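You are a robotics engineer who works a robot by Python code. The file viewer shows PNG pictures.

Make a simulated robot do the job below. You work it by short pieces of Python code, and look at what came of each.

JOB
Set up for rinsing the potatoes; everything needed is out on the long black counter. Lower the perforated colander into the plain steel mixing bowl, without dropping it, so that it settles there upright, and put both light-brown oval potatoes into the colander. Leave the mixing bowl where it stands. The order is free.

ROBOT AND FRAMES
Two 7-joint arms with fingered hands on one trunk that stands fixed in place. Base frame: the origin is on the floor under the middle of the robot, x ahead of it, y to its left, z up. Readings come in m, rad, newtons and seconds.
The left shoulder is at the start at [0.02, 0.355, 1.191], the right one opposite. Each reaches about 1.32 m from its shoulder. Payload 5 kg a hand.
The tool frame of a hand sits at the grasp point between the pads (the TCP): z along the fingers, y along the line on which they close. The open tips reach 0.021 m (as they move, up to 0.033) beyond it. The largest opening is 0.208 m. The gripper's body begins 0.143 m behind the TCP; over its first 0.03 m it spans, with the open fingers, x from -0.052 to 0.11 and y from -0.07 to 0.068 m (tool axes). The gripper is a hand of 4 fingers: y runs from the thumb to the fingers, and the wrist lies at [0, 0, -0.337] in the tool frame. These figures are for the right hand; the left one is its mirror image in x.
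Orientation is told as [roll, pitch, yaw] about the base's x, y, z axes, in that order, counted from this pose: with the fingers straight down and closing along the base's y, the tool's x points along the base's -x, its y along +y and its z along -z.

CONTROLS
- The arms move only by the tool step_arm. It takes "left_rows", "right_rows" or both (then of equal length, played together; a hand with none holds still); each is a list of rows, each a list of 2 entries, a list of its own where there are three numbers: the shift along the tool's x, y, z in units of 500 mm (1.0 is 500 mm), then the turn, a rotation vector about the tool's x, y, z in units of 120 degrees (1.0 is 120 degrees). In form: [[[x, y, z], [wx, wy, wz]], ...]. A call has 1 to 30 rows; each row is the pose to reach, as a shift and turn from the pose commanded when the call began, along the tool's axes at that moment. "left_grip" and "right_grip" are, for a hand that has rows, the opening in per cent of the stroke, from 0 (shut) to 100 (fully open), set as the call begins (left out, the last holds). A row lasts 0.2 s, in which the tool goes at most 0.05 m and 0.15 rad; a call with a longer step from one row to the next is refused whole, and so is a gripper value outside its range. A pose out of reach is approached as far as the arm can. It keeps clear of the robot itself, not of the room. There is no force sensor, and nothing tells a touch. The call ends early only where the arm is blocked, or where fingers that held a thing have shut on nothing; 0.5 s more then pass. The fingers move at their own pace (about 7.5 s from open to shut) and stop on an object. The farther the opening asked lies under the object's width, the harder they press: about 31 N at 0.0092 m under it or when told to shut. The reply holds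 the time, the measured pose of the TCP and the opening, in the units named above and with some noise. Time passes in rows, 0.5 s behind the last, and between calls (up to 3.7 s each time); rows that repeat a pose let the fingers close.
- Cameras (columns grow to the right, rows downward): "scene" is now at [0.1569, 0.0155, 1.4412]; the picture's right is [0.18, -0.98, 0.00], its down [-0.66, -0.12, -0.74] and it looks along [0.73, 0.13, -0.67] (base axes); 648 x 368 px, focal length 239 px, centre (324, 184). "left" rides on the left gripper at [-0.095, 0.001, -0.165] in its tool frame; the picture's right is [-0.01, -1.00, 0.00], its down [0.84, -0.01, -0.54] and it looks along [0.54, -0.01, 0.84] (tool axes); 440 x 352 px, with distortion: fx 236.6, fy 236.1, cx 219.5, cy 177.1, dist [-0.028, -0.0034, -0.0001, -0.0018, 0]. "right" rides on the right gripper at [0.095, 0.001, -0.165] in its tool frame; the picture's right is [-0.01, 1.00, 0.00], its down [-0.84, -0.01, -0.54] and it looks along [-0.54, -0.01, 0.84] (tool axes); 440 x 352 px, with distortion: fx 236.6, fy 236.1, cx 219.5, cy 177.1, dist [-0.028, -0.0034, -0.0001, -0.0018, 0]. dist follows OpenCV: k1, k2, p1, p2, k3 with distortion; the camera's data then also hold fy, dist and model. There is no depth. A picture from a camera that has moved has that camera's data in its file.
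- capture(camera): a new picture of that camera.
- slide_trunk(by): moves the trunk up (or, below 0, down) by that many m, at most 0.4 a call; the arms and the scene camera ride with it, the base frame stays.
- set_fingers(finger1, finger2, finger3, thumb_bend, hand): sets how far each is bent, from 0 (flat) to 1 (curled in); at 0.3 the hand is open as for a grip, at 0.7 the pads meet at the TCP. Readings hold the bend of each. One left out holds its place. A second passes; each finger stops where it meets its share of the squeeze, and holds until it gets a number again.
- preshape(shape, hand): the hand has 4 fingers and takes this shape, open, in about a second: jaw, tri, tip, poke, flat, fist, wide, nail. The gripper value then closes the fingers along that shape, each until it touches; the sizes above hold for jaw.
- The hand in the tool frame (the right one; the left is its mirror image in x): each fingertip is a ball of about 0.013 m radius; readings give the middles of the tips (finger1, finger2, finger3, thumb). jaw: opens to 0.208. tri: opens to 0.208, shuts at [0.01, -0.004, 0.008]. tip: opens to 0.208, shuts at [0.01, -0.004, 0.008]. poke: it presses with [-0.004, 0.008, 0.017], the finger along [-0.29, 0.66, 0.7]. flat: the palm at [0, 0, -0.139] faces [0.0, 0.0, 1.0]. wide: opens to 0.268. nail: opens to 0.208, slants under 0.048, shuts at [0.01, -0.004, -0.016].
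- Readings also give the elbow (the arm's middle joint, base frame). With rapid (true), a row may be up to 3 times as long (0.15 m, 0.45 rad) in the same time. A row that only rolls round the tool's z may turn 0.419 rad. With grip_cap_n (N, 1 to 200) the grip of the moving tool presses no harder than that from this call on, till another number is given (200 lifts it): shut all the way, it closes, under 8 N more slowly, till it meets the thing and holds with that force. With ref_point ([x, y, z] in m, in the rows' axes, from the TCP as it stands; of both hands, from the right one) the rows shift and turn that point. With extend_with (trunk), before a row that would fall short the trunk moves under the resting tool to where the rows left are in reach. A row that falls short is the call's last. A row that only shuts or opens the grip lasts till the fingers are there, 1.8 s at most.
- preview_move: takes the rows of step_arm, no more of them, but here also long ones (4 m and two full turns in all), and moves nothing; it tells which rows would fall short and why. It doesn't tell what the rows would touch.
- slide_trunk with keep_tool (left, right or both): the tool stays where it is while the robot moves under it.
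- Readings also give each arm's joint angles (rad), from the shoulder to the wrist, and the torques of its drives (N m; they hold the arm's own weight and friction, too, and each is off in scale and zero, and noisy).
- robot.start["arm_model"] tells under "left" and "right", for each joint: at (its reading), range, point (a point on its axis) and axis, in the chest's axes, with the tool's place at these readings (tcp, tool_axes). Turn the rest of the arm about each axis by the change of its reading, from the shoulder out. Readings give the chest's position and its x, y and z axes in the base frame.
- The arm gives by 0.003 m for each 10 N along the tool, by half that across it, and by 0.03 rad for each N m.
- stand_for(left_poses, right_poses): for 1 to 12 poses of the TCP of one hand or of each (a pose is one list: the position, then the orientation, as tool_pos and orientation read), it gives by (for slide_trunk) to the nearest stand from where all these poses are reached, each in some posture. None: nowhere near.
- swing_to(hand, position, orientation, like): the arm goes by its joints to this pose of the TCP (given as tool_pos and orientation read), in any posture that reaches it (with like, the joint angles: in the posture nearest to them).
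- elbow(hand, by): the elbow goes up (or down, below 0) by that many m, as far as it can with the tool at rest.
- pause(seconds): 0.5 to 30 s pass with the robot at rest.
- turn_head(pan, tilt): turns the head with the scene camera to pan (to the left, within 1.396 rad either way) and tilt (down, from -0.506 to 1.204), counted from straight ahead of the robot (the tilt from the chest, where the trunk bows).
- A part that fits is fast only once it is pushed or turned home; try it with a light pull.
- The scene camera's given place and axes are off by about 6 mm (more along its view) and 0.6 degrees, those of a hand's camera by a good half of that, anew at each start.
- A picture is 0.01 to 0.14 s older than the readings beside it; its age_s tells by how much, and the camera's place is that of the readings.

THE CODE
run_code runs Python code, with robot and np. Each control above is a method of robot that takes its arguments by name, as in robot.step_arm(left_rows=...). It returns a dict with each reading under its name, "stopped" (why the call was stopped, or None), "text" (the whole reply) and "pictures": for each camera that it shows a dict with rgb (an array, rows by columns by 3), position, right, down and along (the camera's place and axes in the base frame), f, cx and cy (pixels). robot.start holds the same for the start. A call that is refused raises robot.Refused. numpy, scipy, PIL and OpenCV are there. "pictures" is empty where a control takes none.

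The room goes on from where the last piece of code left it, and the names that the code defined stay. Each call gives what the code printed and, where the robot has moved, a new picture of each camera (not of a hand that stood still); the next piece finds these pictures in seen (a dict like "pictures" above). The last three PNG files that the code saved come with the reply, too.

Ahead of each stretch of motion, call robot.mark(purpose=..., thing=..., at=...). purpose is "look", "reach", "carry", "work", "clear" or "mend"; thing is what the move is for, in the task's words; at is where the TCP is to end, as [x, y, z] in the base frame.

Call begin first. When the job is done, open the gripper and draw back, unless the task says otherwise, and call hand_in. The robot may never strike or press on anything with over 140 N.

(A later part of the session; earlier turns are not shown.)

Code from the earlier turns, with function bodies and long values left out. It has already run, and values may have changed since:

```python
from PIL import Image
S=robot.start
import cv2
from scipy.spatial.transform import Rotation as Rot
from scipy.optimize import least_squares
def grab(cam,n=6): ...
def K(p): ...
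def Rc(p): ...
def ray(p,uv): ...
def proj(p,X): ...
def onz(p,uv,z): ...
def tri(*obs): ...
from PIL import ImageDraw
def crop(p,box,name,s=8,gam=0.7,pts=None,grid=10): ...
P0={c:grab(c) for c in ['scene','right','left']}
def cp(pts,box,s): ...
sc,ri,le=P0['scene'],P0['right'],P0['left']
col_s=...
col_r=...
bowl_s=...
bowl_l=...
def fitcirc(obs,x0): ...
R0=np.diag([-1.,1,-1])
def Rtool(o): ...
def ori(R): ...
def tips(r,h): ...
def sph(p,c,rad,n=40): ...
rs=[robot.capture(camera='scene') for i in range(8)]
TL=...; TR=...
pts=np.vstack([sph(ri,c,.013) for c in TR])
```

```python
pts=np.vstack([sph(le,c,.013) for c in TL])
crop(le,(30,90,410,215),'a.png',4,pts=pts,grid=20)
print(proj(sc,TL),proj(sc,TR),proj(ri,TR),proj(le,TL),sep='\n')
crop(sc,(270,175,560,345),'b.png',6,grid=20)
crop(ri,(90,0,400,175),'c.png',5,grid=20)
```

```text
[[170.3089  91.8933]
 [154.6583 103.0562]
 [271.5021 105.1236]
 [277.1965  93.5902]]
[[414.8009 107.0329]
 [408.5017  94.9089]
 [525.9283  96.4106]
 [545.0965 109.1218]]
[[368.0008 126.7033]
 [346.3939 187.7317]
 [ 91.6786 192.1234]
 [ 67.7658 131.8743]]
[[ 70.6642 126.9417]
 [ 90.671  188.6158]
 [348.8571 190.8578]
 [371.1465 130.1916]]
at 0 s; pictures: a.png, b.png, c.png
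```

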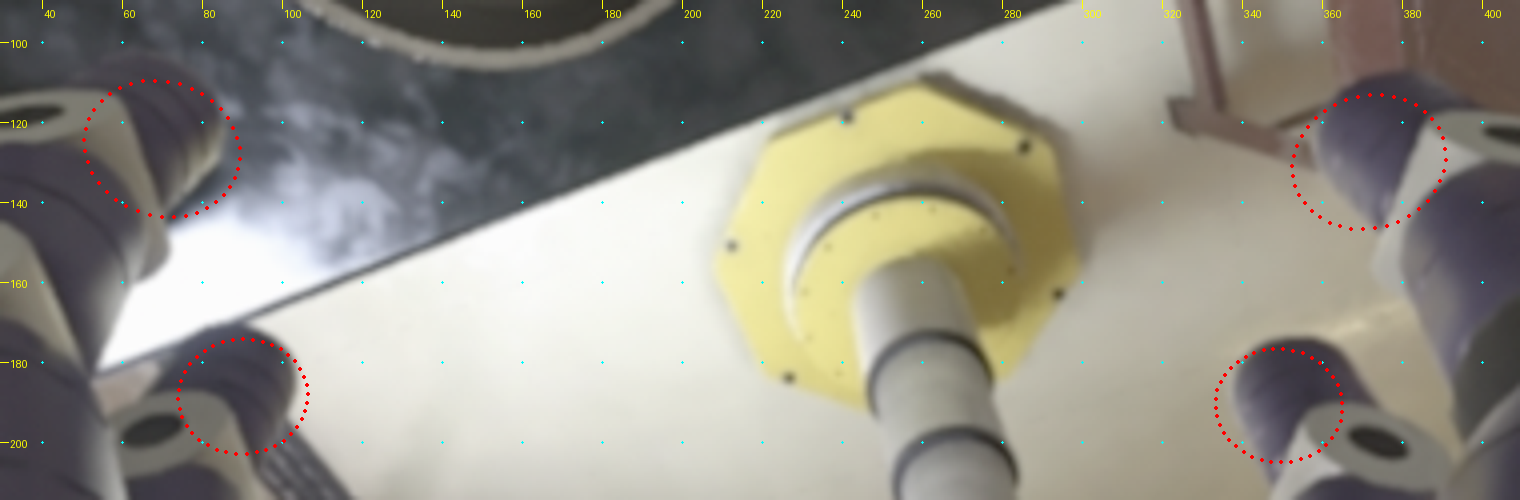

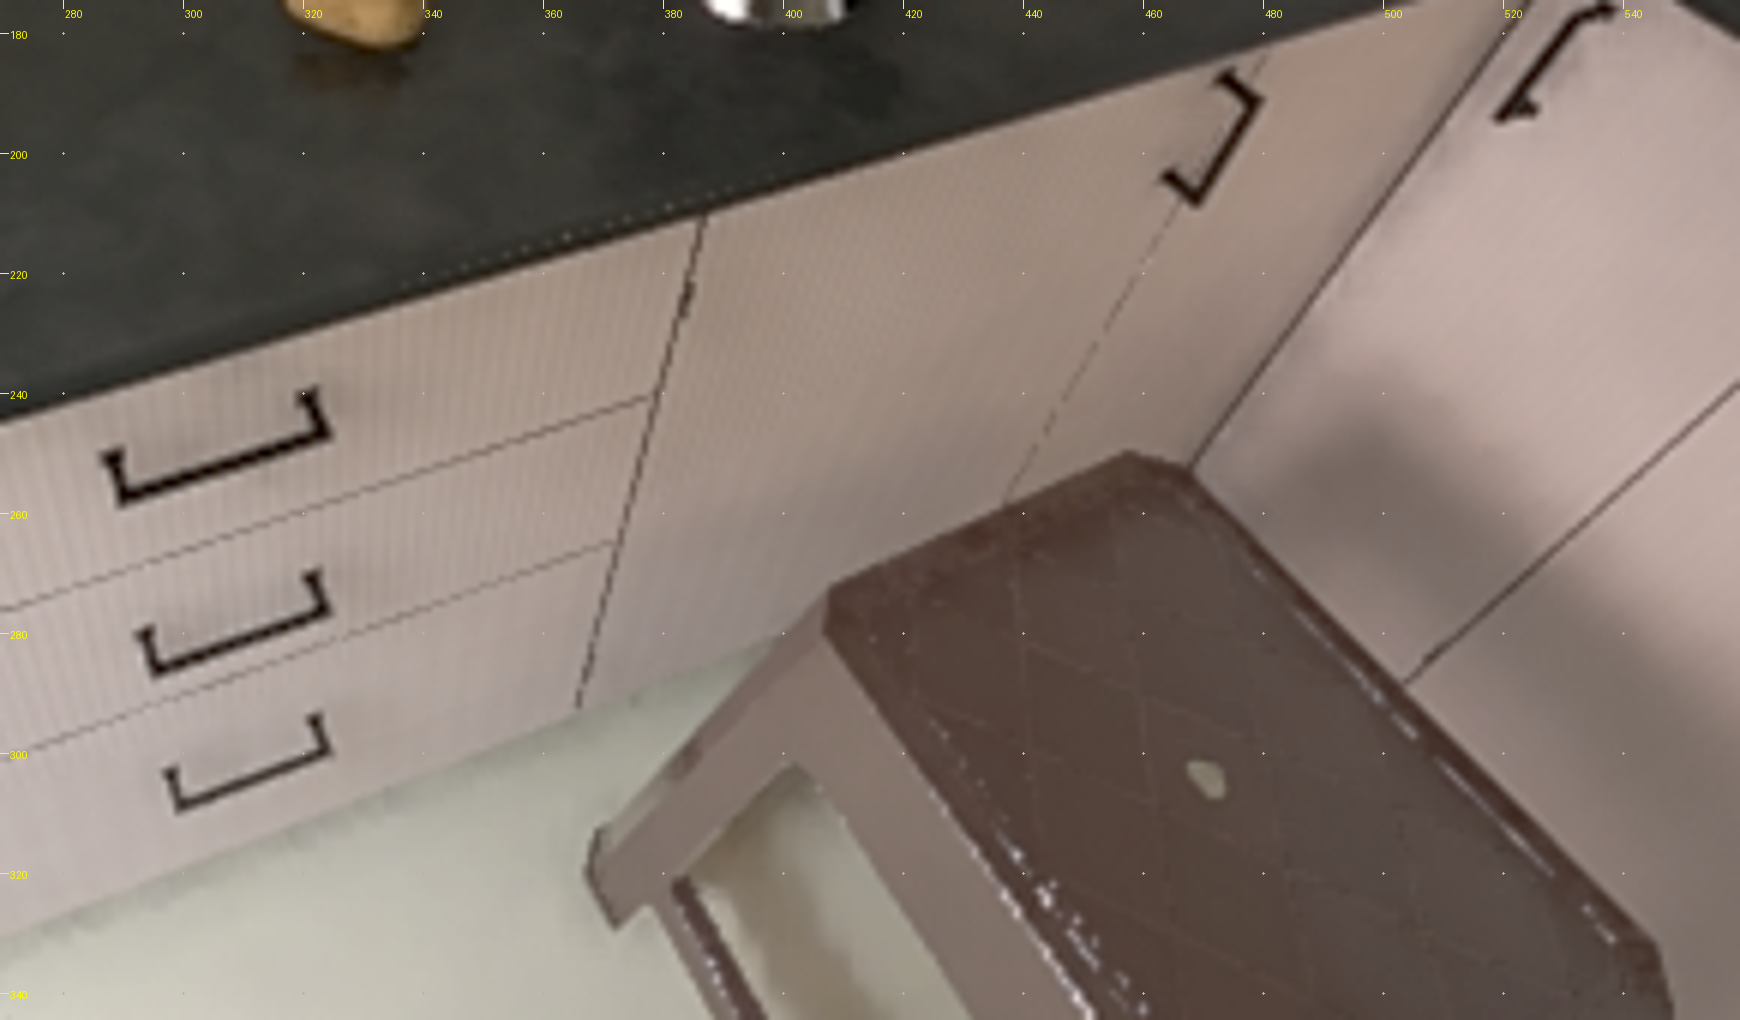

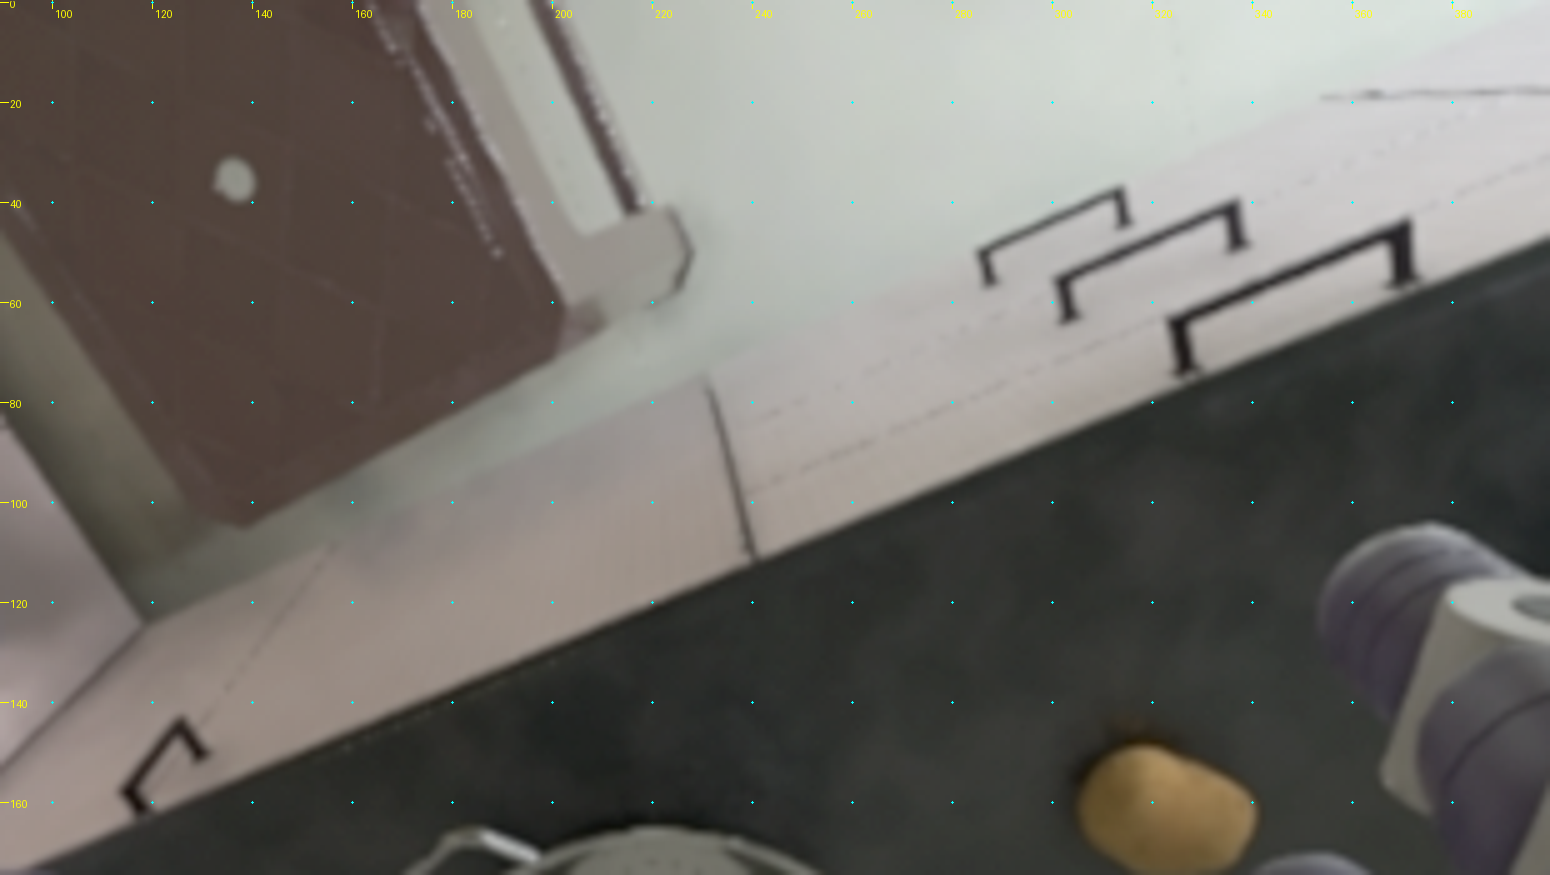

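```python
CAL={'scene':np.zeros(6),'right':np.zeros(6),'left':np.zeros(6)}
def cor(p,name,c=None):
    c=CAL[name] if c is None else c
    R=Rc(p); u,_,vt=np.linalg.svd(R); R=u@vt
    q=dict(p); q['position']=p['position']+R@c[:3]; R2=R@Rot.from_rotvec(c[3:]).as_matrix()
    q['right'],q['down'],q['along']=R2.T; return q
VIEWS={'s0':('scene',sc),'r0':('right',ri),'l0':('left',le)}
A=lambda a:cp(a,(270,175),6); B=lambda b:cp(b,(90,0),5); T3=lambda a:cp(a,(0,0),3)
PT={'h1l':{'s0':A((124,498)),'r0':B((1402,229))},'h1r':{'s0':A((324,432)),'r0':B((1177,323))},
'h2l':{'s0':A((158,671)),'r0':B((1232,208))},'h2r':{'s0':A((323,610)),'r0':B((1062,282))},
'h3l':{'s0':A((181,807)),'r0':B((1118,192))},'h3r':{'s0':A((324,750)),'r0':B((984,254))},
'hv':{'s0':A((1196,200)),'r0':B((180,724))},'hv2':{'s0':A((1256,101)),'r0':B((128,792))},
'hole':{'s0':A((1207,779)),'r0':B((235,180)),'l0':T3((1271,263))},
'gapb':{'s0':A((579,709)),'r0':B((706,376))},
'cr1':{'s0':T3((1404,393)),'r0':T3((343,761))},'cr2':{'s0':T3((1438,418)),'r0':T3((308,716))},'cr3':{'s0':T3((1410,505)),'r0':T3((377,561))},
'pot1':{'s0':np.array((328.7,173.6)),'r0':np.array((322.7,162.3))}}
KNOWN=[('s0',X,np.array(uv),1.0) for X,uv in zip(np.vstack([TL,TR]),[(169.7,91.4),(154.3,102.8),(269.8,104.6),(275.7,93.0),(410.3,105.5),(404.3,93.3),(520.8,94.7),(539.3,107.1)])]
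KNOWN+=[('r0',X,uv+[2.5,-1],4.0) for X,uv in zip(TR,proj(ri,TR))]+[('l0',X,uv+[.5,-1],4.0) for X,uv in zip(TL,proj(le,TL))]
colb_r=cp([(460,340),(475,270),(530,207),(790,200),(850,250),(880,320),(865,390),(790,460),(660,497),(550,475),(480,425)],(155,150),10)
bowlb_l=cp([(655,15),(636,100),(645,200),(690,300),(770,372),(860,395),(950,372),(1005,305),(1032,210),(1022,110),(985,52)],(40,0),7)
CIRC={'col':[('s0',col_s),('r0',col_r)],'bowl':[('s0',bowl_s),('l0',bowl_l)]}
CIRCB={'col':[('r0',colb_r)],'bowl':[('l0',bowlb_l)]}
C0={'col':[.92,-.144,.97,.115,.88,.055],'bowl':[.676,.456,.97,.127,.86,.05]}
def circres(p,uv,c,z,r):
    X=onz(p,uv,z); d=X[:,:2]-c; n=d/np.linalg.norm(d,axis=1,keepdims=True)
    Y=np.c_[c+r*n,np.full(len(n),z)]; t=np.c_[-n[:,1],n[:,0],np.zeros(len(n))]
    a=proj(p,Y); tt=proj(p,Y+1e-3*t)-a; tt/=np.linalg.norm(tt,axis=1,keepdims=True)
    e=uv-a; return e[:,0]*tt[:,1]-e[:,1]*tt[:,0]
def bundle():
    names=list(PT); cn=list(CIRC)
    X0=[tri(*[(cor(VIEWS[v][1],VIEWS[v][0]),uv) for v,uv in PT[n].items()])[0] for n in names]
    x0=np.r_[CAL['scene'],CAL['right'],CAL['left'],np.ravel(X0),np.ravel([C0[c] for c in cn])]
    def un(x):
        cal={'scene':x[:6],'right':x[6:12],'left':x[12:18]}
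        X=dict(zip(names,x[18:18+3*len(names)].reshape(-1,3))); C=dict(zip(cn,x[18+3*len(names):].reshape(-1,6)))
        return cal,X,C
    def res(x):
        cal,X,C=un(x); V={v:cor(p,n,cal[n]) for v,(n,p) in VIEWS.items()}
        r=[cal['scene']/[.004,.004,.007,.007,.007,.007],cal['right']/[.0023,.0023,.004,.004,.004,.004],cal['left']/[.0023,.0023,.004,.004,.004,.004]]
        for n in names:
            for v,uv in PT[n].items(): r.append((proj(V[v],X[n])[0]-uv)/.5)
        for v,Y,uv,s in KNOWN: r.append((proj(V[v],Y)[0]-uv)/s)
        for c in cn:
            for v,uv in CIRC[c]: r.append(circres(V[v],uv,C[c][:2],C[c][2],C[c][3])/.6)
            for v,uv in CIRCB[c]: r.append(circres(V[v],uv,C[c][:2],C[c][4],C[c][5])/1.)
        for k in '123': r.append([(X['h%sl'%k][2]-X['h%sr'%k][2])/.001])
        for s in 'lr':
            r.append((X['h1'+s]-X['h2'+s])[:2]/.001); r.append((X['h3'+s]-X['h2'+s])[:2]/.001)
        r.append((X['hv']-X['hv2'])[:2]/.001)
        r.append([(X['cr1'][2]-X['cr3'][2])/.003,(X['cr2'][2]-X['cr3'][2])/.003])
        return np.concatenate(r)
    o=least_squares(res,x0,loss='soft_l1',x_scale=.01); cal,X,C=un(o.x)
    sd=np.sqrt(np.diag(np.linalg.inv(o.jac.T@o.jac))); _,sX,sC=un(sd)
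    print('rms',np.sqrt(np.mean(o.fun**2)),np.abs(o.fun).max())
    for k in cal: print(k,cal[k])
    for k in X: print(k,X[k],sX[k])
    for k in C: print(k,C[k],sC[k])
    return cal,X,C
CAL,XX,CC=bundle()
```

```text
rms 0.453681938311788 1.8488790513342779
scene [ 0.0032  0.0018 -0.0072 -0.0051  0.0019  0.0059]
right [-0.0008  0.0015 -0.0004 -0.0022 -0.0001 -0.0022]
left [-0.0005 -0.0003  0.0023 -0.0063 -0.0023  0.0017]
h1l [0.5456 0.1956 0.7334] [0.0027 0.0022 0.0054]
h1r [0.6054 0.0941 0.7333] [0.0029 0.0018 0.0054]
h2l [0.546  0.1955 0.5207] [0.0028 0.0023 0.0076]
h2r [0.6055 0.0945 0.5207] [0.003  0.0018 0.0076]
h3l [0.5459 0.1954 0.2926] [0.003  0.0024 0.0107]
h3r [0.6056 0.0948 0.2926] [0.0032 0.002  0.0107]
hv [ 0.9384 -0.4829  0.6746] [0.0057 0.0046 0.008 ]
hv2 [ 0.9384 -0.4829  0.7737] [0.0057 0.0046 0.007 ]
hole [ 0.6136 -0.4834  0.4728] [0.0032 0.0045 0.0084]
gapb [ 0.7629 -0.1161  0.0909] [0.0063 0.0033 0.019 ]
cr1 [ 1.307  -0.5064  0.8447] [0.0124 0.0063 0.0081]
cr2 [ 1.2303 -0.537   0.8453] [0.0112 0.0066 0.008 ]
cr3 [ 0.9925 -0.4335  0.8451] [0.0074 0.0048 0.0077]
pot1 [0.8292 0.1129 0.873 ] [0.0041 0.0022 0.0049]
col [ 0.9333 -0.1493  0.9712  0.1171  0.8674  0.0592] [0.0039 0.0015 0.0033 0.0009 0.0051 0.0011]
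bowl [0.6746 0.4553 0.9681 0.128  0.8443 0.0579] [0.0022 0.002  0.0023 0.0009 0.0057 0.0009]
at 0 s; pictures: none, as the robot has not moved
```

```python
s0,r0,l0=cor(sc,'scene'),cor(ri,'right'),cor(le,'left')
cc=CC['col'][:2]
hA=cp([(425,213),(370,192),(315,173),(270,172),(240,190),(200,235),(160,272),(147,298),(160,335),(215,382)],(155,150),10)
hB=cp([(1090,735),(1115,770),(1127,797),(1115,825),(1065,860),(1020,890),(990,897),(960,883),(920,862)],(155,150),10)
for h in (hA,hB):
    X=onz(r0,h,.968); d=X[:,:2]-cc; m=d.mean(0); ang=np.arctan2(*(d[0]+d[-1])[::-1]); u=np.array([np.cos(ang),np.sin(ang)]); t=np.array([-u[1],u[0]])
    print(np.degrees(ang)); print(np.c_[d@u,d@t].T)
for a,b in [((1095,575),(148,295)),((1020,645),(262,175)),((175,260),(1125,795)),((245,210),(1000,897))]:
    print(tri((s0,cp(a,(355,110),12)),(r0,cp(b,(155,150),10))))
print('rim edges',[np.linalg.norm(onz(r0,cp(p,(155,150),10),.971)[:2]-cc) for p in [(181,540),(224,540),(1123,520),(1162,520)]])
print('foot',[np.linalg.norm(onz(s0,cp(p,(355,110),12),.846)[:2]-cc) for p in [(345,745),(420,812),(560,835),(660,822)]])
W=onz(s0,[cp((0,262),(160,125),8),cp((1400,5),(160,125),8),cp((0,150),(355,110),12)],.846); print('wall',W)
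print('pot2',onz(s0,cp((1078,143),(160,125),8),.872))
# finger joints: discs on plane x_tool=+0.043
for h,pp in (('left',[(420,178),(435,265),(455,50),(630,40),(742,180),(790,270)]),('right',[(1320,172),(1260,271),(1455,25),(1660,30),(1660,275)])):
    R=Rtool(S[h+'_orientation']);t=np.array(S[h+'_tool_pos'])
    for p in pp:
        d=R.T@ray(s0,T3(p));o=R.T@(s0['position']-t); x=.043 if p[1]>100 else .029
        print(h,p,o+d*(x-o[0])/d[0])
crop(sc,(120,0,300,120),'a.png',8,grid=0)
```

```text
-127.6815710881013
[[ 0.1128  0.1254  0.1374  0.1448  0.1466  0.1456  0.1459  0.1436  0.1351  0.1174]
 [-0.035  -0.0306 -0.0257 -0.0189 -0.0105  0.0052  0.0195  0.0273  0.0334  0.035 ]]
54.48706737782668
[[ 0.1209  0.1354  0.1454  0.1509  0.1509  0.1504  0.1462  0.1359  0.1217]
 [ 0.0317  0.0276  0.023   0.0138 -0.0045 -0.0209 -0.0284 -0.0301 -0.0317]]
(array([ 0.8659, -0.2794,  0.9685]), [array([0., 0.]), array([0., 0.])])
(array([ 0.8321, -0.2543,  0.9661]), [array([0., 0.]), array([0.1, 0. ])])
(array([ 0.9968, -0.019 ,  0.9694]), [array([-0., -0.]), array([-0., -0.])])
(array([ 1.0477, -0.0419,  0.9617]), [array([0., 0.]), array([0., 0.])])
rim edges [np.float64(0.12148561652749865), np.float64(0.11092390892945046), np.float64(0.11219956932916324), np.float64(0.12170814705042977)]
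foot [np.float64(0.06152318563013471), np.float64(0.06353665318748039), np.float64(0.05883359777548605), np.float64(0.06225105706310615)]
wall [[0.848  0.8461 0.846 ]
 [1.2479 0.1491 0.846 ]
 [1.298  0.051  0.846 ]]
pot2 [1.0173 0.2966 0.872 ]
left (420, 178) [ 0.043   0.0937 -0.0771]
left (435, 265) [ 0.043   0.1109 -0.0272]
left (455, 50) [ 0.029   0.0515 -0.1365]
left (630, 40) [ 0.029  -0.0452 -0.1411]
left (742, 180) [ 0.043  -0.0946 -0.0778]
left (790, 270) [ 0.043  -0.1133 -0.0272]
right (1320, 172) [ 0.043   0.0954 -0.078 ]
right (1260, 271) [ 0.043   0.113  -0.0255]
right (1455, 25) [ 0.029   0.0462 -0.1397]
right (1660, 30) [ 0.029  -0.0514 -0.1379]
right (1660, 275) [ 0.043  -0.112  -0.0261]
at 0 s; pictures: a.png
```

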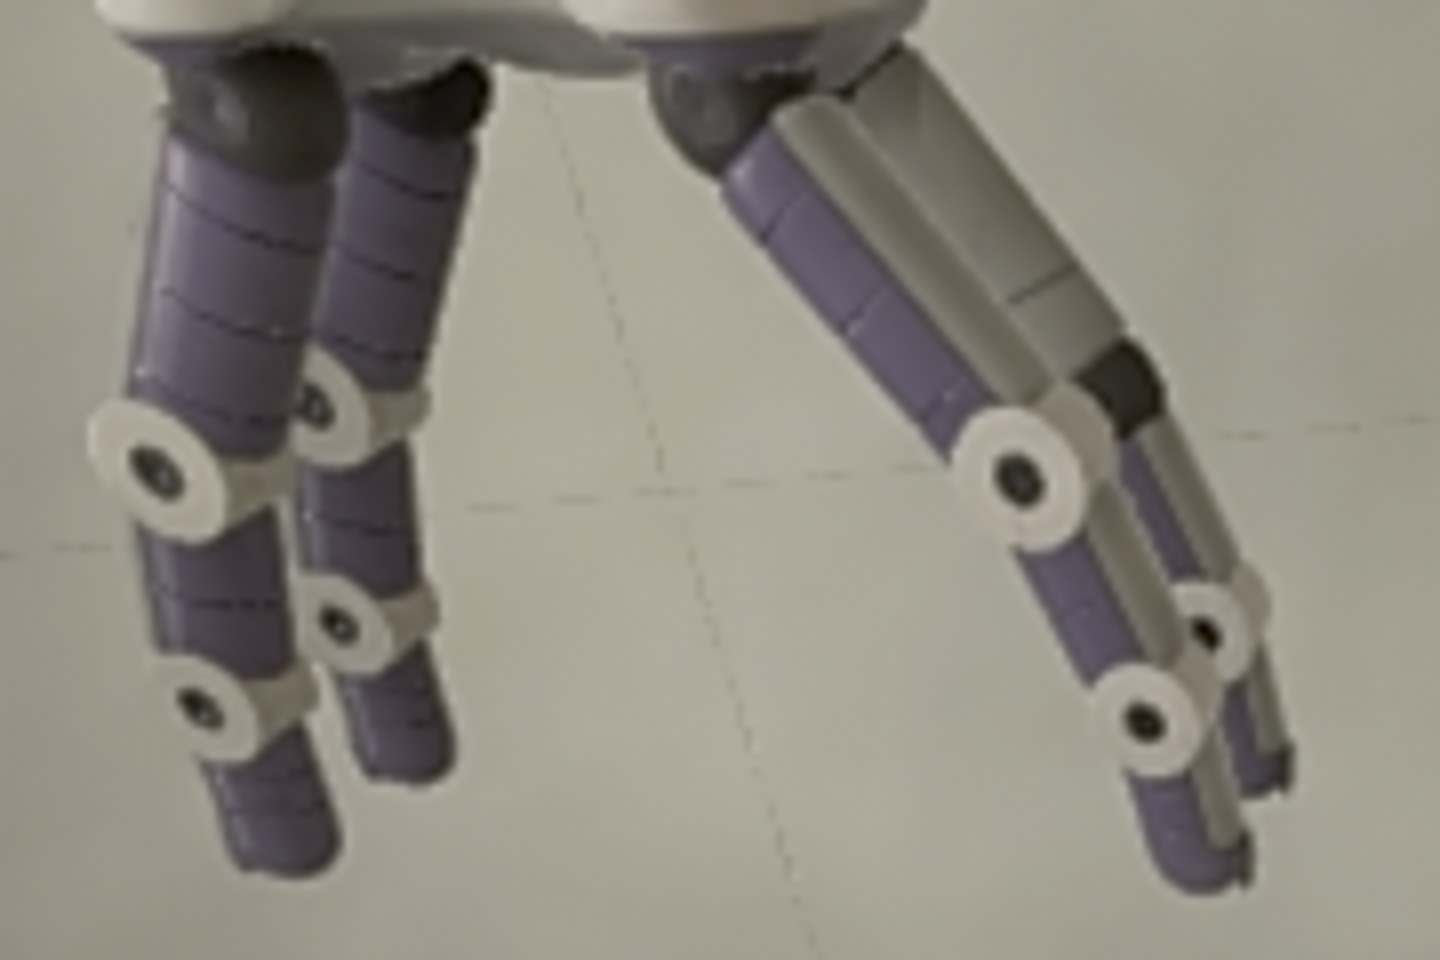

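```python
AM=S['arm_model']; CH=np.array([0,0,1.1904])
def fk(h,q,full=False):
    m=AM[h]; R=np.eye(3); t=np.zeros(3); P=[]
    for i in range(7):
        p=np.array(m['point'][i]);a=np.array(m['axis'][i]);a=a/np.linalg.norm(a)
        P.append(R@p+t+CH)
        Ri=Rot.from_rotvec(a*(q[i]-m['at'][i])).as_matrix()
        t=t+R@(p-Ri@p); R=R@Ri
    pos=R@np.array(m['tcp'])+t+CH; Rt=R@np.array(m['tool_axes']).T
    return (pos,Rt,np.array(P)) if full else (pos,Rt)
def ik(h,pos,R,q0):
    lo,hi=np.array(AM[h]['range']).T; q0=np.clip(q0,lo+1e-3,hi-1e-3)
    def f(q):
        p,Rr=fk(h,q); m=np.minimum(q-lo,hi-q)
        return np.r_[(p-pos)*100,Rot.from_matrix(Rr@R.T).as_rotvec()*30,.03*(q-q0),1.0*np.maximum(0,.3-m)]
    o=least_squares(f,q0,bounds=(lo,hi)); q=o.x
    return q,np.linalg.norm(o.fun[:6])/100,np.minimum(q-lo,hi-q)
def Rz(a): return Rot.from_euler('z',a).as_matrix()
def Rax(ax,a): return Rot.from_rotvec(np.array(ax)*a).as_matrix()
D=np.radians
def poses(c,z,ang,phi,thr,thl,rp=.132):
    u=np.array([np.cos(ang),np.sin(ang),0]);t=np.array([-u[1],u[0],0]);C=np.r_[c,z]
    Rb=Rz(ang-np.pi/2)@R0
    return (C+rp*u,Rax(u,-thl)@Rb),(C-rp*u,Rax(t,-phi)@Rax(u,thr)@Rb)
bc=CC['bowl'][:2]; ang0=D(53.4)
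qL=np.array(S['left_joint angles']);qR=np.array(S['right_joint angles'])
for thl in (25,30,35):
    for z in (.98,1.13):
        L,_=poses(cc,z,ang0,0,0,D(thl)); q,e,m=ik('left',*L,qL); print('L',thl,z,q,round(e,4),robot.stand_for(left_poses=[list(L[0])+list(ori(L[1]))])['text'][:80])
for psi in (0,15,30):
  for phi in (0,6,12,18):
    for z in (.98,1.13):
        _,Rr=poses(bc,z,ang0+D(psi),D(phi),0,0); q,e,m=ik('right',*Rr,qR); print('R',psi,phi,z,q,round(e,4),robot.stand_for(right_poses=[list(Rr[0])+list(ori(Rr[1]))])['text'][:80])
```

```text
L 25 0.98 [ 1.6792  0.0259 -1.572   0.7661 -1.5436  1.2161 -1.4598] 0.0 by: None
L 25 1.13 [ 1.8319 -0.0694 -1.5297  0.5468 -1.4507  1.3679 -1.5739] 0.0 by: None
L 30 0.98 [ 1.6636  0.1087 -1.5663  0.9229 -1.6042  1.1233 -1.3737] 0.0 by: 0.0
L 30 1.13 [ 1.8114  0.0447 -1.5094  0.7707 -1.5086  1.2717 -1.4607] 0.0 by: None
L 35 0.98 [ 1.6468  0.1762 -1.5661  1.048  -1.671   1.0313 -1.2967] 0.0 by: 0.0
L 35 1.13 [ 1.7906  0.1276 -1.499   0.9301 -1.5668  1.1793 -1.376 ] 0.0 by: 0.0
R 0 0 0.98 [ 2.3004 -0.4014 -2.3123  1.1793 -0.2268  1.0187  3.002 ] 0.0878 by: None
R 0 0 1.13 [ 2.4629 -0.4014 -2.2841  1.0717 -0.153   1.2147  3.002 ] 0.0797 by: None
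R 0 6 0.98 [ 2.3581 -0.4014 -2.3349  1.2627 -0.1765  0.89    3.002 ] 0.0738 by: None
R 0 6 1.13 [ 2.5206 -0.4014 -2.3107  1.1452 -0.0989  1.1024  3.002 ] 0.0634 by: None
R 0 12 0.98 [ 2.413  -0.4014 -2.3508  1.3492 -0.1324  0.7539  3.002 ] 0.0609 by: None
R 0 12 1.13 [ 2.5799 -0.4014 -2.3311  1.226  -0.0482  0.9809  3.002 ] 0.0482 by: None
R 0 18 0.98 [ 2.4629 -0.4014 -2.3607  1.4368 -0.0951  0.611   3.002 ] 0.0493 by: None
R 0 18 1.13 [ 2.6387 -0.4014 -2.3447  1.312  -0.002   0.8505  3.002 ] 0.0341 by: None
R 15 0 0.98 [ 2.1042 -0.4014 -2.0951  0.986  -0.6634  1.2588  3.002 ] 0.0396 by: None
R 15 0 1.13 [ 2.2259 -0.4014 -1.9883  0.8586 -0.6466  1.4574  3.002 ] 0.0345 by: None
R 15 6 0.98 [ 2.188  -0.4014 -2.1778  1.0776 -0.5489  1.1062  3.002 ] 0.0234 by: None
R 15 6 1.13 [ 2.2907 -0.4014 -2.0709  0.9158 -0.5377  1.3436  3.002 ] 0.0146 by: None
R 15 12 0.98 [ 2.2696 -0.4014 -2.2424  1.1814 -0.4542  0.9427  3.002 ] 0.0088 by: None
R 15 12 1.13 [ 2.3905 -0.4014 -2.1841  1.0162 -0.3756  1.1848  2.9715] 0.0002 by: None
R 15 18 0.98 [ 2.3519 -0.4014 -2.3053  1.2951 -0.3377  0.762   2.9628] 0.0002 by: None
R 15 18 1.13 [ 2.5    -0.3844 -2.289   1.1643 -0.1814  0.9866  2.8753] 0.0001 by: None
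R 30 0 0.98 [ 1.7683 -0.4014 -1.5726  0.8317 -1.3849  1.6082  2.9245] 0.0106 by: None
R 30 0 1.13 [ 1.9842 -0.4014 -1.572   0.7487 -1.1935  1.6756  2.8668] 0.024 by: None
R 30 6 0.98 [ 1.979  -0.3849 -1.9363  0.908  -0.9179  1.3278  2.8551] 0.0001 by: None
R 30 6 1.13 [ 1.9867 -0.4014 -1.5866  0.7241 -1.1496  1.6309  2.8445] 0.002 by: None
R 30 12 0.98 [ 2.067  -0.3298 -2.0476  1.0485 -0.7553  1.1246  2.8253] 0.0001 by: None
R 30 12 1.13 [ 2.1487 -0.3306 -1.893   0.8822 -0.7601  1.367   2.796 ] 0.0001 by: None
R 30 18 0.98 [ 2.1187 -0.2776 -2.1073  1.1681 -0.6586  0.9492  2.7905] 0.0001 by: -0.2
R 30 18 1.13 [ 2.2101 -0.2613 -1.9757  1.026  -0.6352  1.183   2.7721] 0.0001 by: None
at 0 s; pictures: scene
```

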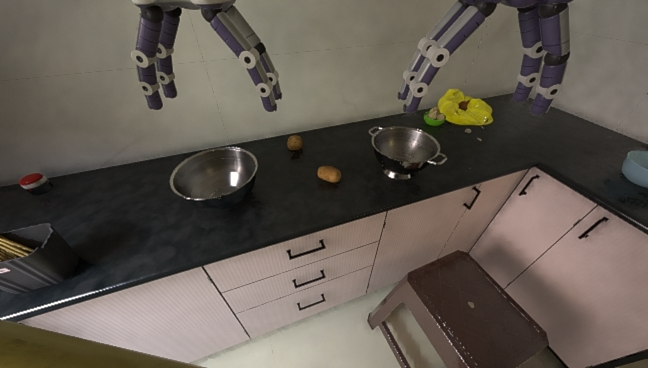

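```python
CMD={h:(np.array(S[h+'_tool_pos']),Rtool([0,0,.129])) for h in ('left','right')}
def torows(h,ps,base=None):
    p0,R_=CMD[h] if base is None else base
    return [[list(map(float,R_.T@(p-p0)/.5)),list(map(float,Rot.from_matrix(R_.T@R).as_rotvec()/D(120)))] for p,R in ps]
OFF=np.array([.029,0,.0155])
def two(c,z,ang,thl=D(35),thr=D(35),phi=D(3),rp=.1315):
    u=np.array([np.cos(ang),np.sin(ang),0]);t=np.array([-u[1],u[0],0]);C=np.r_[c,z]
    Rb=Rz(ang-np.pi/2)@R0
    RL=Rax(t,phi)@Rax(u,-thl)@Rb; RR=Rax(t,-phi)@Rax(u,-thr)@Rb
    return (C+rp*u-RL@OFF,RL),(C-rp*u-RR@OFF,RR)
zg=.963
for thr,psi in ((35,65),(35,80),(42,70),(42,80)):
    seq=[two(cc,zg+.08,ang0,thr=D(thr)),two(cc,zg,ang0,thr=D(thr)),two(cc,zg+.12,ang0,thr=D(thr))]+[two(cc+(bc-cc)*s,zg+.155,ang0+D(psi)*s,thr=D(thr)) for s in (.25,.5,.75,1)]+[two(bc,zg+.07,ang0+D(psi),thr=D(thr)),two(bc,zg,ang0+D(psi),thr=D(thr))]
    r=robot.preview_move(left_rows=torows('left',[s[0] for s in seq]),right_rows=torows('right',[s[1] for s in seq]))
    print(thr,psi,r['text'])
    ql,qr=qL,qR
    for s in seq:
        ql,el,ml=ik('left',*s[0],ql); qr,er,mr=ik('right',*s[1],qr); print('   ',ql.round(2),round(el,3),qr.round(2),round(er,3))
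```

```text
35 65 right hand would fall short: row 1, 2, 3, 4, 7 (row 1: joint 6, 7 at its end (1 is at the shoulder); short by 0.056 m and 0.192 rad; no clear posture reaches the last pose from here; it does with the tool turned by [0.122, -0.227, -0.017] rad about the base axes; with extend_with the robot looks for a place from which the rows are in reach)
left fingertips at the last pose, as now bent (base frame): [[0.593, 0.696, 0.997], [0.552, 0.672, 0.964], [0.663, 0.467, 0.976], [0.704, 0.491, 1.009]]
right fingertips at the last pose, as now bent (base frame): [[0.679, 0.441, 0.975], [0.722, 0.462, 1.008], [0.832, 0.258, 0.996], [0.789, 0.236, 0.964]]
    [ 1.72  0.12 -1.5   0.89 -1.56  1.12 -1.4 ] 0.0 [ 1.41  0.42 -1.02  1.63 -2.39  2.01  3.  ] 0.015
    [ 1.65  0.14 -1.54  0.95 -1.6   1.04 -1.37] 0.0 [ 1.24  0.4  -0.96  1.67 -2.54  2.01  3.  ] 0.006
    [ 1.76  0.1  -1.48  0.85 -1.53  1.16 -1.42] 0.0 [ 1.49  0.42 -1.05  1.59 -2.32  2.01  3.  ] 0.017
    [ 1.85  0.49 -1.52  1.45 -1.67  1.25 -0.91] 0.0 [ 1.6   0.31 -1.14  1.63 -2.18  1.95  3.  ] 0.0
    [ 1.91  0.8  -1.54  1.82 -1.75  1.39 -0.57] 0.0 [ 1.63  0.16 -1.17  1.59 -2.13  1.83  2.89] 0.0
    [ 1.97  1.07 -1.54  2.07 -1.77  1.55 -0.36] 0.0 [ 1.63 -0.03 -1.16  1.45 -2.13  1.71  2.71] 0.0
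    [ 2.07  1.33 -1.58  2.21 -1.78  1.71 -0.25] 0.0 [ 1.95 -0.21 -1.55  1.18 -1.67  1.25  2.56] 0.0
    [ 1.97  1.38 -1.65  2.29 -1.9   1.6  -0.19] 0.0 [ 1.83 -0.19 -1.57  1.26 -1.81  1.22  2.63] 0.0
    [ 1.88  1.41 -1.71  2.33 -2.02  1.51 -0.14] 0.0 [ 1.71 -0.19 -1.57  1.3  -1.94  1.22  2.66] 0.0
35 80 right hand would fall short: row 1, 2, 3, 4, 7 (row 1: joint 6, 7 at its end (1 is at the shoulder); short by 0.056 m and 0.192 rad; no clear posture reaches the last pose from here; it does with the tool turned by [0.157, 0.14, 0.157] rad about the base axes; with extend_with the robot looks for a place from which the rows are in reach)
left fingertips at the last pose, as now bent (base frame): [[0.534, 0.667, 0.997], [0.5, 0.633, 0.964], [0.661, 0.464, 0.976], [0.694, 0.497, 1.009]]
right fingertips at the last pose, as now bent (base frame): [[0.683, 0.442, 0.975], [0.719, 0.474, 1.008], [0.878, 0.305, 0.996], [0.842, 0.273, 0.964]]
    [ 1.72  0.12 -1.5   0.89 -1.56  1.12 -1.4 ] 0.0 [ 1.41  0.42 -1.02  1.63 -2.39  2.01  3.  ] 0.015
    [ 1.65  0.14 -1.54  0.95 -1.6   1.04 -1.37] 0.0 [ 1.24  0.4  -0.96  1.67 -2.54  2.01  3.  ] 0.006
    [ 1.76  0.1  -1.48  0.85 -1.53  1.16 -1.42] 0.0 [ 1.49  0.42 -1.05  1.59 -2.32  2.01  3.  ] 0.017
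    [ 1.86  0.5  -1.53  1.48 -1.71  1.28 -0.81] 0.0 [ 1.63  0.35 -1.18  1.63 -2.13  1.87  2.96] 0.0
    [ 1.93  0.78 -1.55  1.87 -1.79  1.46 -0.4 ] 0.0 [ 1.63  0.2  -1.17  1.58 -2.1   1.74  2.75] 0.0
    [ 2.    1.02 -1.56  2.11 -1.79  1.68 -0.11] 0.0 [ 1.63  0.   -1.17  1.4  -2.05  1.58  2.49] 0.0
    [ 2.53  1.18 -2.09  2.25 -1.69  1.71  0.13] 0.0 [ 1.91 -0.21 -1.55  1.05 -1.53  1.14  2.16] 0.0
    [ 2.43  1.22 -2.16  2.33 -1.83  1.64  0.21] 0.0 [ 1.8  -0.19 -1.57  1.13 -1.66  1.09  2.23] 0.0
    [ 2.33  1.24 -2.22  2.37 -1.95  1.57  0.28] 0.0 [ 1.7  -0.18 -1.57  1.17 -1.78  1.07  2.27] 0.0
42 70 right hand would fall short: row 1, 2, 3, 4 (row 1: joint 6, 7 at its end (1 is at the shoulder); short by 0.071 m and 0.279 rad; the last pose is in reach with the trunk moved by -0.25 m; with extend_with the robot looks for a place from which the rows are in reach)
left fingertips at the last pose, as now bent (base frame): [[0.572, 0.688, 0.997], [0.534, 0.661, 0.964], [0.662, 0.466, 0.976], [0.701, 0.493, 1.009]]
right fingertips at the last pose, as now bent (base frame): [[0.68, 0.441, 0.975], [0.717, 0.463, 1.014], [0.844, 0.269, 1.001], [0.807, 0.246, 0.963]]
    [ 1.72  0.12 -1.5   0.89 -1.56  1.12 -1.4 ] 0.0 [ 1.37  0.42 -1.03  1.71 -2.53  2.01  3.  ] 0.021
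    [ 1.65  0.14 -1.54  0.95 -1.6   1.04 -1.37] 0.0 [ 1.21  0.4  -0.98  1.74 -2.68  2.01  3.  ] 0.01
    [ 1.76  0.1  -1.48  0.85 -1.53  1.16 -1.42] 0.0 [ 1.46  0.43 -1.07  1.68 -2.45  2.01  3.  ] 0.024
    [ 1.85  0.5  -1.52  1.46 -1.68  1.26 -0.87] 0.0 [ 1.51  0.29 -1.07  1.72 -2.38  2.    2.96] 0.0
    [ 1.92  0.79 -1.54  1.84 -1.76  1.41 -0.51] 0.0 [ 1.54  0.17 -1.11  1.69 -2.31  1.85  2.85] 0.0
    [ 1.98  1.06 -1.55  2.08 -1.78  1.59 -0.28] 0.0 [ 1.56 -0.   -1.13  1.56 -2.28  1.68  2.67] 0.0
    [ 2.28  1.29 -1.8   2.23 -1.75  1.71 -0.12] 0.0 [ 1.9  -0.14 -1.53  1.31 -1.83  1.17  2.57] 0.0
    [ 2.18  1.34 -1.87  2.31 -1.88  1.62 -0.06] 0.0 [ 1.79 -0.13 -1.57  1.37 -1.95  1.13  2.65] 0.0
    [ 2.09  1.36 -1.93  2.35 -2.01  1.54 -0.  ] 0.0 [ 1.67 -0.13 -1.58  1.4  -2.08  1.13  2.68] 0.0
42 80 right hand would fall short: row 1, 2, 3, 4 (row 1: joint 6, 7 at its end (1 is at the shoulder); short by 0.071 m and 0.279 rad; the last pose is in reach with the trunk moved by -0.25 m; with extend_with the robot looks for a place from which the rows are in reach)
left fingertips at the last pose, as now bent (base frame): [[0.534, 0.667, 0.997], [0.5, 0.633, 0.964], [0.661, 0.464, 0.976], [0.694, 0.497, 1.009]]
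right fingertips at the last pose, as now bent (base frame): [[0.683, 0.442, 0.975], [0.715, 0.47, 1.014], [0.874, 0.302, 1.001], [0.842, 0.272, 0.963]]
    [ 1.72  0.12 -1.5   0.89 -1.56  1.12 -1.4 ] 0.0 [ 1.37  0.42 -1.03  1.71 -2.53  2.01  3.  ] 0.021
    [ 1.65  0.14 -1.54  0.95 -1.6   1.04 -1.37] 0.0 [ 1.21  0.4  -0.98  1.74 -2.68  2.01  3.  ] 0.01
    [ 1.76  0.1  -1.48  0.85 -1.53  1.16 -1.42] 0.0 [ 1.46  0.43 -1.07  1.68 -2.45  2.01  3.  ] 0.024
    [ 1.86  0.5  -1.53  1.48 -1.71  1.28 -0.81] 0.0 [ 1.53  0.32 -1.09  1.72 -2.34  1.95  2.93] 0.0
    [ 1.93  0.78 -1.55  1.87 -1.79  1.46 -0.4 ] 0.0 [ 1.55  0.2  -1.12  1.69 -2.27  1.77  2.77] 0.0
    [ 2.    1.02 -1.56  2.11 -1.79  1.68 -0.11] 0.0 [ 1.55  0.03 -1.13  1.53 -2.22  1.58  2.53] 0.0
    [ 2.53  1.18 -2.09  2.25 -1.69  1.71  0.13] 0.0 [ 1.87 -0.13 -1.52  1.23 -1.72  1.07  2.31] 0.0
    [ 2.43  1.22 -2.16  2.33 -1.83  1.64  0.21] 0.0 [ 1.78 -0.12 -1.57  1.29 -1.83  1.01  2.38] 0.0
    [ 2.33  1.24 -2.22  2.37 -1.95  1.57  0.28] 0.0 [ 1.67 -0.12 -1.58  1.32 -1.95  1.    2.41] 0.0
at 0 s; pictures: scene
```

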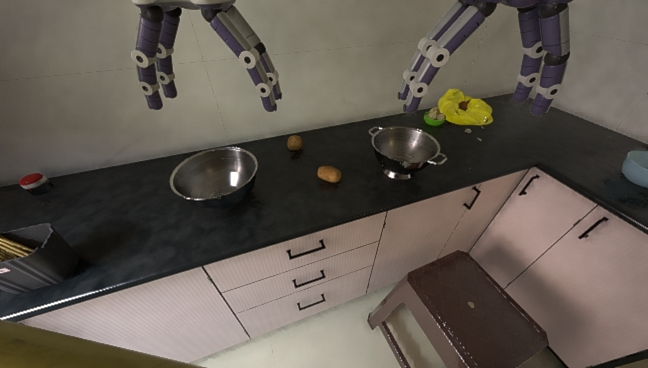

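```python
FL=Rz(np.pi)
def two(c,z,ang,thl=D(35),thr=D(35),phl=D(3),phr=D(3),rp=.1315,zt=.0155):
    u=np.array([np.cos(ang),np.sin(ang),0]);t=np.array([-u[1],u[0],0]);C=np.r_[c,z]
    Rb=Rz(ang-np.pi/2)@R0
    RL=Rax(t,phl)@Rax(u,-thl)@Rb; RR=Rax(t,-phr)@Rax(u,-thr)@Rb
    O=np.array([.029,0,zt])
    return (C+rp*u-RL@O,RL),(C-rp*u-RR@O,RR@FL)
for thr,psi in ((35,65),(38,65),(40,60),(40,70),(45,55),(45,65),(50,60)):
    seq=[two(cc,zg+.07,ang0,thr=D(thr)),two(cc,zg,ang0,thr=D(thr)),two(cc,zg+.08,ang0,thr=D(thr))]+[two(cc+(bc-cc)*s,zg+.155,ang0+D(psi)*s,thr=D(thr)) for s in (.25,.5,.75,1)]+[two(bc,zg+.07,ang0+D(psi),thr=D(thr)),two(bc,zg,ang0+D(psi),thr=D(thr))]
    r=robot.preview_move(left_rows=torows('left',[s[0] for s in seq]),right_rows=torows('right',[s[1] for s in seq]))
    print(thr,psi,r['text'].split('left fingertips')[0])
    qr=np.array([1.4,.4,-1,1.6,-2.3,1.8,0.1])
    for i,s in enumerate(seq):
        qr,er,mr=ik('right',*s[1],qr)
        if i in(1,2,6,8): print('   ',qr.round(2),round(er,3))
print(r.keys())
```

```text
35 65 right hand would fall short: row 6 (row 6: the arm would meet the robot's body; short by 0.103 m and 3.857 rad; no clear posture reaches the last pose from here; it does with the tool turned by [0.122, -0.227, -0.017] rad about the base axes; with extend_with the robot looks for a place from which the rows are in reach)

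    [ 1.73  0.52 -1.63  1.67 -2.04  1.66  0.2 ] 0.0
    [ 1.82  0.51 -1.6   1.63 -1.96  1.71  0.15] 0.0
    [ 1.95 -0.21 -1.56  1.18 -1.66  1.24 -0.58] 0.0
    [ 1.71 -0.19 -1.57  1.3  -1.94  1.22 -0.48] 0.0
38 65 right hand would fall short: row 6 (row 6: the arm would meet the robot's body; short by 0.105 m and 3.944 rad; the last pose is in reach with the trunk moved by -0.25 m; with extend_with the robot looks for a place from which the rows are in reach)

    [ 1.74  0.51 -1.66  1.7  -2.08  1.66  0.24] 0.0
    [ 1.83  0.5  -1.63  1.66 -2.    1.71  0.18] 0.0
    [ 1.95 -0.18 -1.56  1.25 -1.73  1.22 -0.52] 0.0
    [ 1.7  -0.17 -1.57  1.35 -2.01  1.21 -0.42] 0.0
40 60 right hand would fall short: row 7 (row 7: the arm would meet the robot's body; short by 0.141 m and 5.096 rad; the last pose is in reach with the trunk moved by 0.05 m; with extend_with the robot looks for a place from which the rows are in reach)

    [ 1.75  0.51 -1.69  1.72 -2.1   1.66  0.27] 0.0
    [ 1.84  0.5  -1.65  1.68 -2.02  1.71  0.21] 0.0
    [ 1.96 -0.18 -1.57  1.31 -1.81  1.26 -0.37] 0.0
    [ 1.69 -0.17 -1.57  1.41 -2.1   1.28 -0.28] 0.0
40 70 right hand would fall short: row 6 (row 6: the arm would meet the robot's body; short by 0.109 m and 4.049 rad; the last pose is in reach with the trunk moved by -0.25 m; with extend_with the robot looks for a place from which the rows are in reach)

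    [ 1.75  0.51 -1.69  1.72 -2.1   1.66  0.27] 0.0
    [ 1.84  0.5  -1.65  1.68 -2.02  1.71  0.21] 0.0
    [ 1.93 -0.16 -1.56  1.26 -1.74  1.15 -0.6 ] 0.0
    [ 1.68 -0.14 -1.58  1.36 -2.02  1.14 -0.5 ] 0.0
45 55 right hand would fall short: row 7 (row 7: the arm would meet the robot's body; short by 0.14 m and 5.219 rad; another posture of the arm reaches the last pose; with extend_with the robot looks for a place from which the rows are in reach)

    [ 1.78  0.49 -1.76  1.76 -2.16  1.67  0.34] 0.0
    [ 1.87  0.48 -1.72  1.73 -2.08  1.71  0.28] 0.0
    [ 1.96 -0.18 -1.57  1.41 -1.94  1.32 -0.18] 0.0
    [ 1.66 -0.18 -1.57  1.49 -2.25  1.37 -0.11] 0.0
45 65 right hand would fall short: row 6 (row 6: the arm would meet the robot's body; short by 0.11 m and 4.154 rad; the last pose is in reach with the trunk moved by 0.05 m; with extend_with the robot looks for a place from which the rows are in reach)

    [ 1.78  0.49 -1.76  1.76 -2.16  1.67  0.34] 0.0
    [ 1.87  0.48 -1.72  1.73 -2.08  1.71  0.28] 0.0
    [ 1.93 -0.14 -1.56  1.39 -1.91  1.18 -0.38] 0.0
    [ 1.66 -0.13 -1.58  1.47 -2.2   1.2  -0.3 ] 0.0
50 60 right hand would fall short: row 7 (row 7: the arm would meet the robot's body; short by 0.141 m and 5.149 rad; another posture of the arm reaches the last pose; with extend_with the robot looks for a place from which the rows are in reach)

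    [ 1.82  0.46 -1.84  1.79 -2.21  1.68  0.42] 0.0
    [ 1.91  0.46 -1.79  1.77 -2.13  1.71  0.35] 0.0
    [ 1.92 -0.14 -1.57  1.49 -2.06  1.25 -0.19] 0.0
    [ 1.62 -0.14 -1.58  1.55 -2.37  1.31 -0.14] 0.0
dict_keys(['stopped', 'text', 'right hand would fall short', 'left fingertips at the last pose, as now bent (base frame)', 'right fingertips at the last pose, as now bent (base frame)', 'pictures'])
at 0 s; pictures: scene
```

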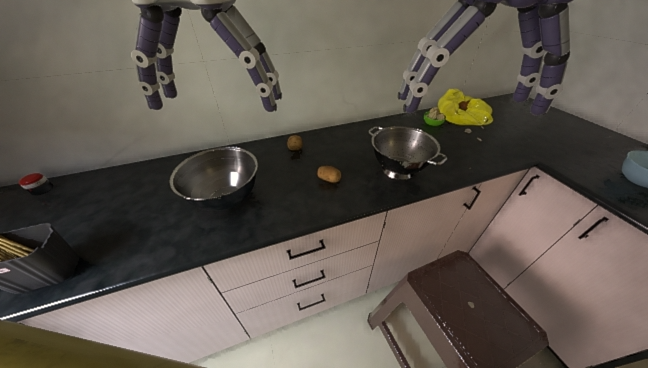

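```python
def torows(h,ps,base=None):
    p0,R_=CMD[h] if base is None else base
    out=[];prev=np.zeros(3)
    for p,R in ps:
        w=Rot.from_matrix(R_.T@R).as_rotvec(); n=np.linalg.norm(w)
        if n>1:
            w2=w*(1-2*np.pi/n)
            if np.linalg.norm(w2-prev)<np.linalg.norm(w-prev): w=w2
        prev=w
        out.append([list(map(float,R_.T@(p-p0)/.5)),list(map(float,w/D(120)))])
    return out
for thr in (35,40,45,50):
  for psi in (55,65,75):
    seq=[two(cc,zg+.07,ang0,thr=D(thr)),two(cc,zg,ang0,thr=D(thr)),two(cc,zg+.08,ang0,thr=D(thr))]+[two(cc+(bc-cc)*s,zg+.155,ang0+D(psi)*s,thr=D(thr)) for s in (.25,.5,.75,1)]+[two(bc,zg+.07,ang0+D(psi),thr=D(thr)),two(bc,zg,ang0+D(psi),thr=D(thr))]
    r=robot.preview_move(left_rows=torows('left',[s[0] for s in seq]),right_rows=torows('right',[s[1] for s in seq]))
    print(thr,psi,r['text'].split('left fingertips')[0].strip())
```

```text
35 55 every row is in reach
35 65 every row is in reach
35 75 every row is in reach
40 55 every row is in reach
40 65 every row is in reach
40 75 every row is in reach
45 55 every row is in reach
45 65 every row is in reach
45 75 every row is in reach
50 55 every row is in reach
50 65 every row is in reach
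50 75 every row is in reach
at 0 s; pictures: scene
```

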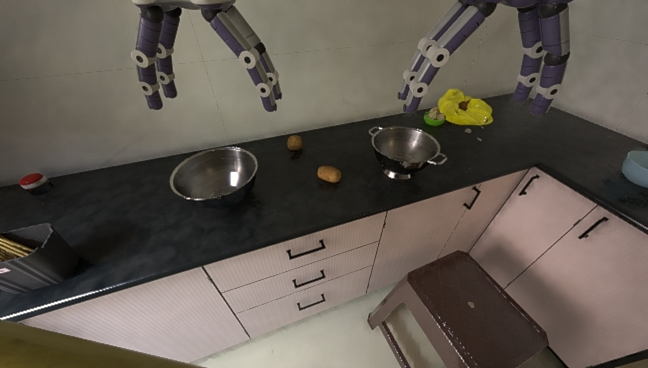

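```python
from scipy.spatial.transform import Slerp
def prof(n,a=.25,b=None):
    b=a if b is None else b
    t=(np.arange(n*20)+.5)/(n*20); v=np.ones_like(t)
    if a>0: v=np.where(t<a,np.sin(np.pi/2*t/a)**2,v)
    if b>0: v=np.where(t>1-b,np.sin(np.pi/2*(1-t)/b)**2,v)
    s=np.cumsum(v); return (s/s[-1])[19::20]
def bez(ctrl,s):
    from math import comb
    ctrl=np.array(ctrl,float);n=len(ctrl)-1;t=np.linspace(0,1,400)
    P=sum(comb(n,i)*((1-t)**(n-i)*t**i)[:,None]*ctrl[i] for i in range(n+1))
    L=np.r_[0,np.cumsum(np.linalg.norm(np.diff(P,axis=0),axis=1))]
    if L[-1]<1e-9: return np.repeat(ctrl[:1],len(s),0)
    return np.stack([np.interp(s*L[-1],L,P[:,k]) for k in range(P.shape[1])],1)
def path(h,goal,n,via=(),a=.25,b=None,rs=(0,1),base=None):
    p0,R_=CMD[h] if base is None else base; s=prof(n,a,b)
    P=bez([p0,*via,goal[0]],s); sl=Slerp([0,1],Rot.from_matrix([R_,goal[1]]))
    sr=np.clip((s-rs[0])/(rs[1]-rs[0]),0,1)
    if rs!=(0,1): sr=sr*sr*(3-2*sr)
    return list(zip(P,sl(np.clip(sr,0,1)).as_matrix()))
def steps(h,ps):
    q=[CMD[h]]+list(ps)
    return max(np.linalg.norm(b[0]-a[0]) for a,b in zip(q,q[1:])),max(Rot.from_matrix(a[1].T@b[1]).magnitude() for a,b in zip(q,q[1:]))
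LOG=[]
def go(left=None,right=None,**kw):
    global LAST
    for h,ps in (('left',left),('right',right)):
        if ps is not None: kw[h+'_rows']=torows(h,ps)
    r=robot.step_arm(**kw); LAST=r; LOG.append(r)
    print('stopped:',r['stopped'],'t',r['time'])
    for h,ps in (('left',left),('right',right)):
        if ps is not None:
            CMD[h]=ps[-1]
            print(h,'pos',r[h+'_tool_pos'],'err',np.array(r[h+'_tool_pos'])-ps[-1][0],'rot err',Rot.from_matrix(Rtool(r[h+'_orientation'])@ps[-1][1].T).as_rotvec(),'w',r[h+'_gripper_width'])
            print('  bend',r[h+'_bend'],'tips',r[h+'_fingertips']); print('  q',r[h+'_joint angles'],'tau',r[h+'_joint torques'])
    return r
def pv(left=None,right=None):
    kw={h+'_rows':torows(h,ps) for h,ps in (('left',left),('right',right)) if ps is not None}
    t=robot.preview_move(**kw)['text']; return t.split('\n')[0] if t.startswith('every') else t
THR=D(40)
gl,gr=two(cc,zg+.07,ang0,thr=THR)
pl=path('left',gl,24,via=[gl[0]+[-.05,.04,.12]]); pr=path('right',gr,24,via=[gr[0]+[-.03,0,.12]])
print(steps('left',pl),steps('right',pr)); t=pv(pl,pr); print(t)
if t.startswith('every'):
    robot.mark(purpose='reach',thing='colander',at=list(map(float,two(cc,zg,ang0,thr=THR)[1][0])))
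    r=go(pl,pr,left_grip=35,right_grip=35); print(r['text'])
```

```text
(np.float64(0.033782727219241034), 0.053345662112896576) (np.float64(0.01740518312897232), 0.13359895697567548)
every row is in reach
stopped: None t 5.3
left pos [1.024, -0.0509, 1.0633] err [-0.0006  0.0005  0.001 ] rot err [ 0.0009 -0.0044 -0.0016] w 0.0722
  bend [0.56, 0.56, 0.56, 0.56] tips [[-0.0291, 0.0493, 0.0078], [0.0289, 0.0488, 0.0082], [0.0285, -0.0491, 0.0079], [-0.0296, -0.0492, 0.0095]]
  q [1.738, 0.126, -1.56, 0.911, -1.513, 1.084, -1.393] tau [69.73, 1.7, 26.25, -3.02, 0.11, -3.75, -1.0]
right pos [0.8643, -0.2626, 1.0653] err [0.0005 0.0009 0.0018] rot err [ 0.0002 -0.0054 -0.0009] w 0.0718
  bend [0.56, 0.56, 0.56, 0.56] tips [[0.0286, 0.0488, 0.0081], [-0.0284, 0.0486, 0.0079], [-0.0289, -0.0494, 0.0078], [0.0283, -0.0487, 0.0086]]
  q [2.107, 0.429, -2.028, 1.693, -1.81, 1.442, 0.318] tau [60.25, 1.63, 22.76, -17.18, -3.22, 0.48, -1.01]
time: 5.3
left_tool_pos: [1.024, -0.0509, 1.0633]
left_orientation: [-0.06, -0.613, -0.606]
left_gripper_width: 0.0722
left_shape: jaw
left_bend: [0.56, 0.56, 0.56, 0.56]
left_fingertips: [[-0.0291, 0.0493, 0.0078], [0.0289, 0.0488, 0.0082], [0.0285, -0.0491, 0.0079], [-0.0296, -0.0492, 0.0095]]
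left_joint angles: [1.738, 0.126, -1.56, 0.911, -1.513, 1.084, -1.393]
left_joint torques: [69.73, 1.7, 26.25, -3.02, 0.11, -3.75, -1.0]
left_elbow: [0.5241, 0.383, 1.2733]
right_tool_pos: [0.8643, -0.2626, 1.0653]
right_orientation: [-0.073, 0.701, 2.455]
right_gripper_width: 0.0718
right_shape: jaw
right_bend: [0.56, 0.56, 0.56, 0.56]
right_fingertips: [[0.0286, 0.0488, 0.0081], [-0.0284, 0.0486, 0.0079], [-0.0289, -0.0494, 0.0078], [0.0283, -0.0487, 0.0086]]
right_joint angles: [2.107, 0.429, -2.028, 1.693, -1.81, 1.442, 0.318]
right_joint torques: [60.25, 1.63, 22.76, -17.18, -3.22, 0.48, -1.01]
right_elbow: [0.4387, -0.5378, 1.4206]
left joints allow a turn about the tool's z of: [1.571, -4.363]
right joints allow a turn about the tool's z of: [2.793, -3.316]
trunk travel left (down, up): [-0.568, 0.053]
chest position: [-0.0002, 0.0006, 1.1908]
chest axes: [[1.0, 0.0, -0.0009], [0.0, 1.0, 0.0], [0.0009, 0.0, 1.0]]
head pan, tilt: [0.178, 0.733]
at 5 s; pictures: scene, right, left
```

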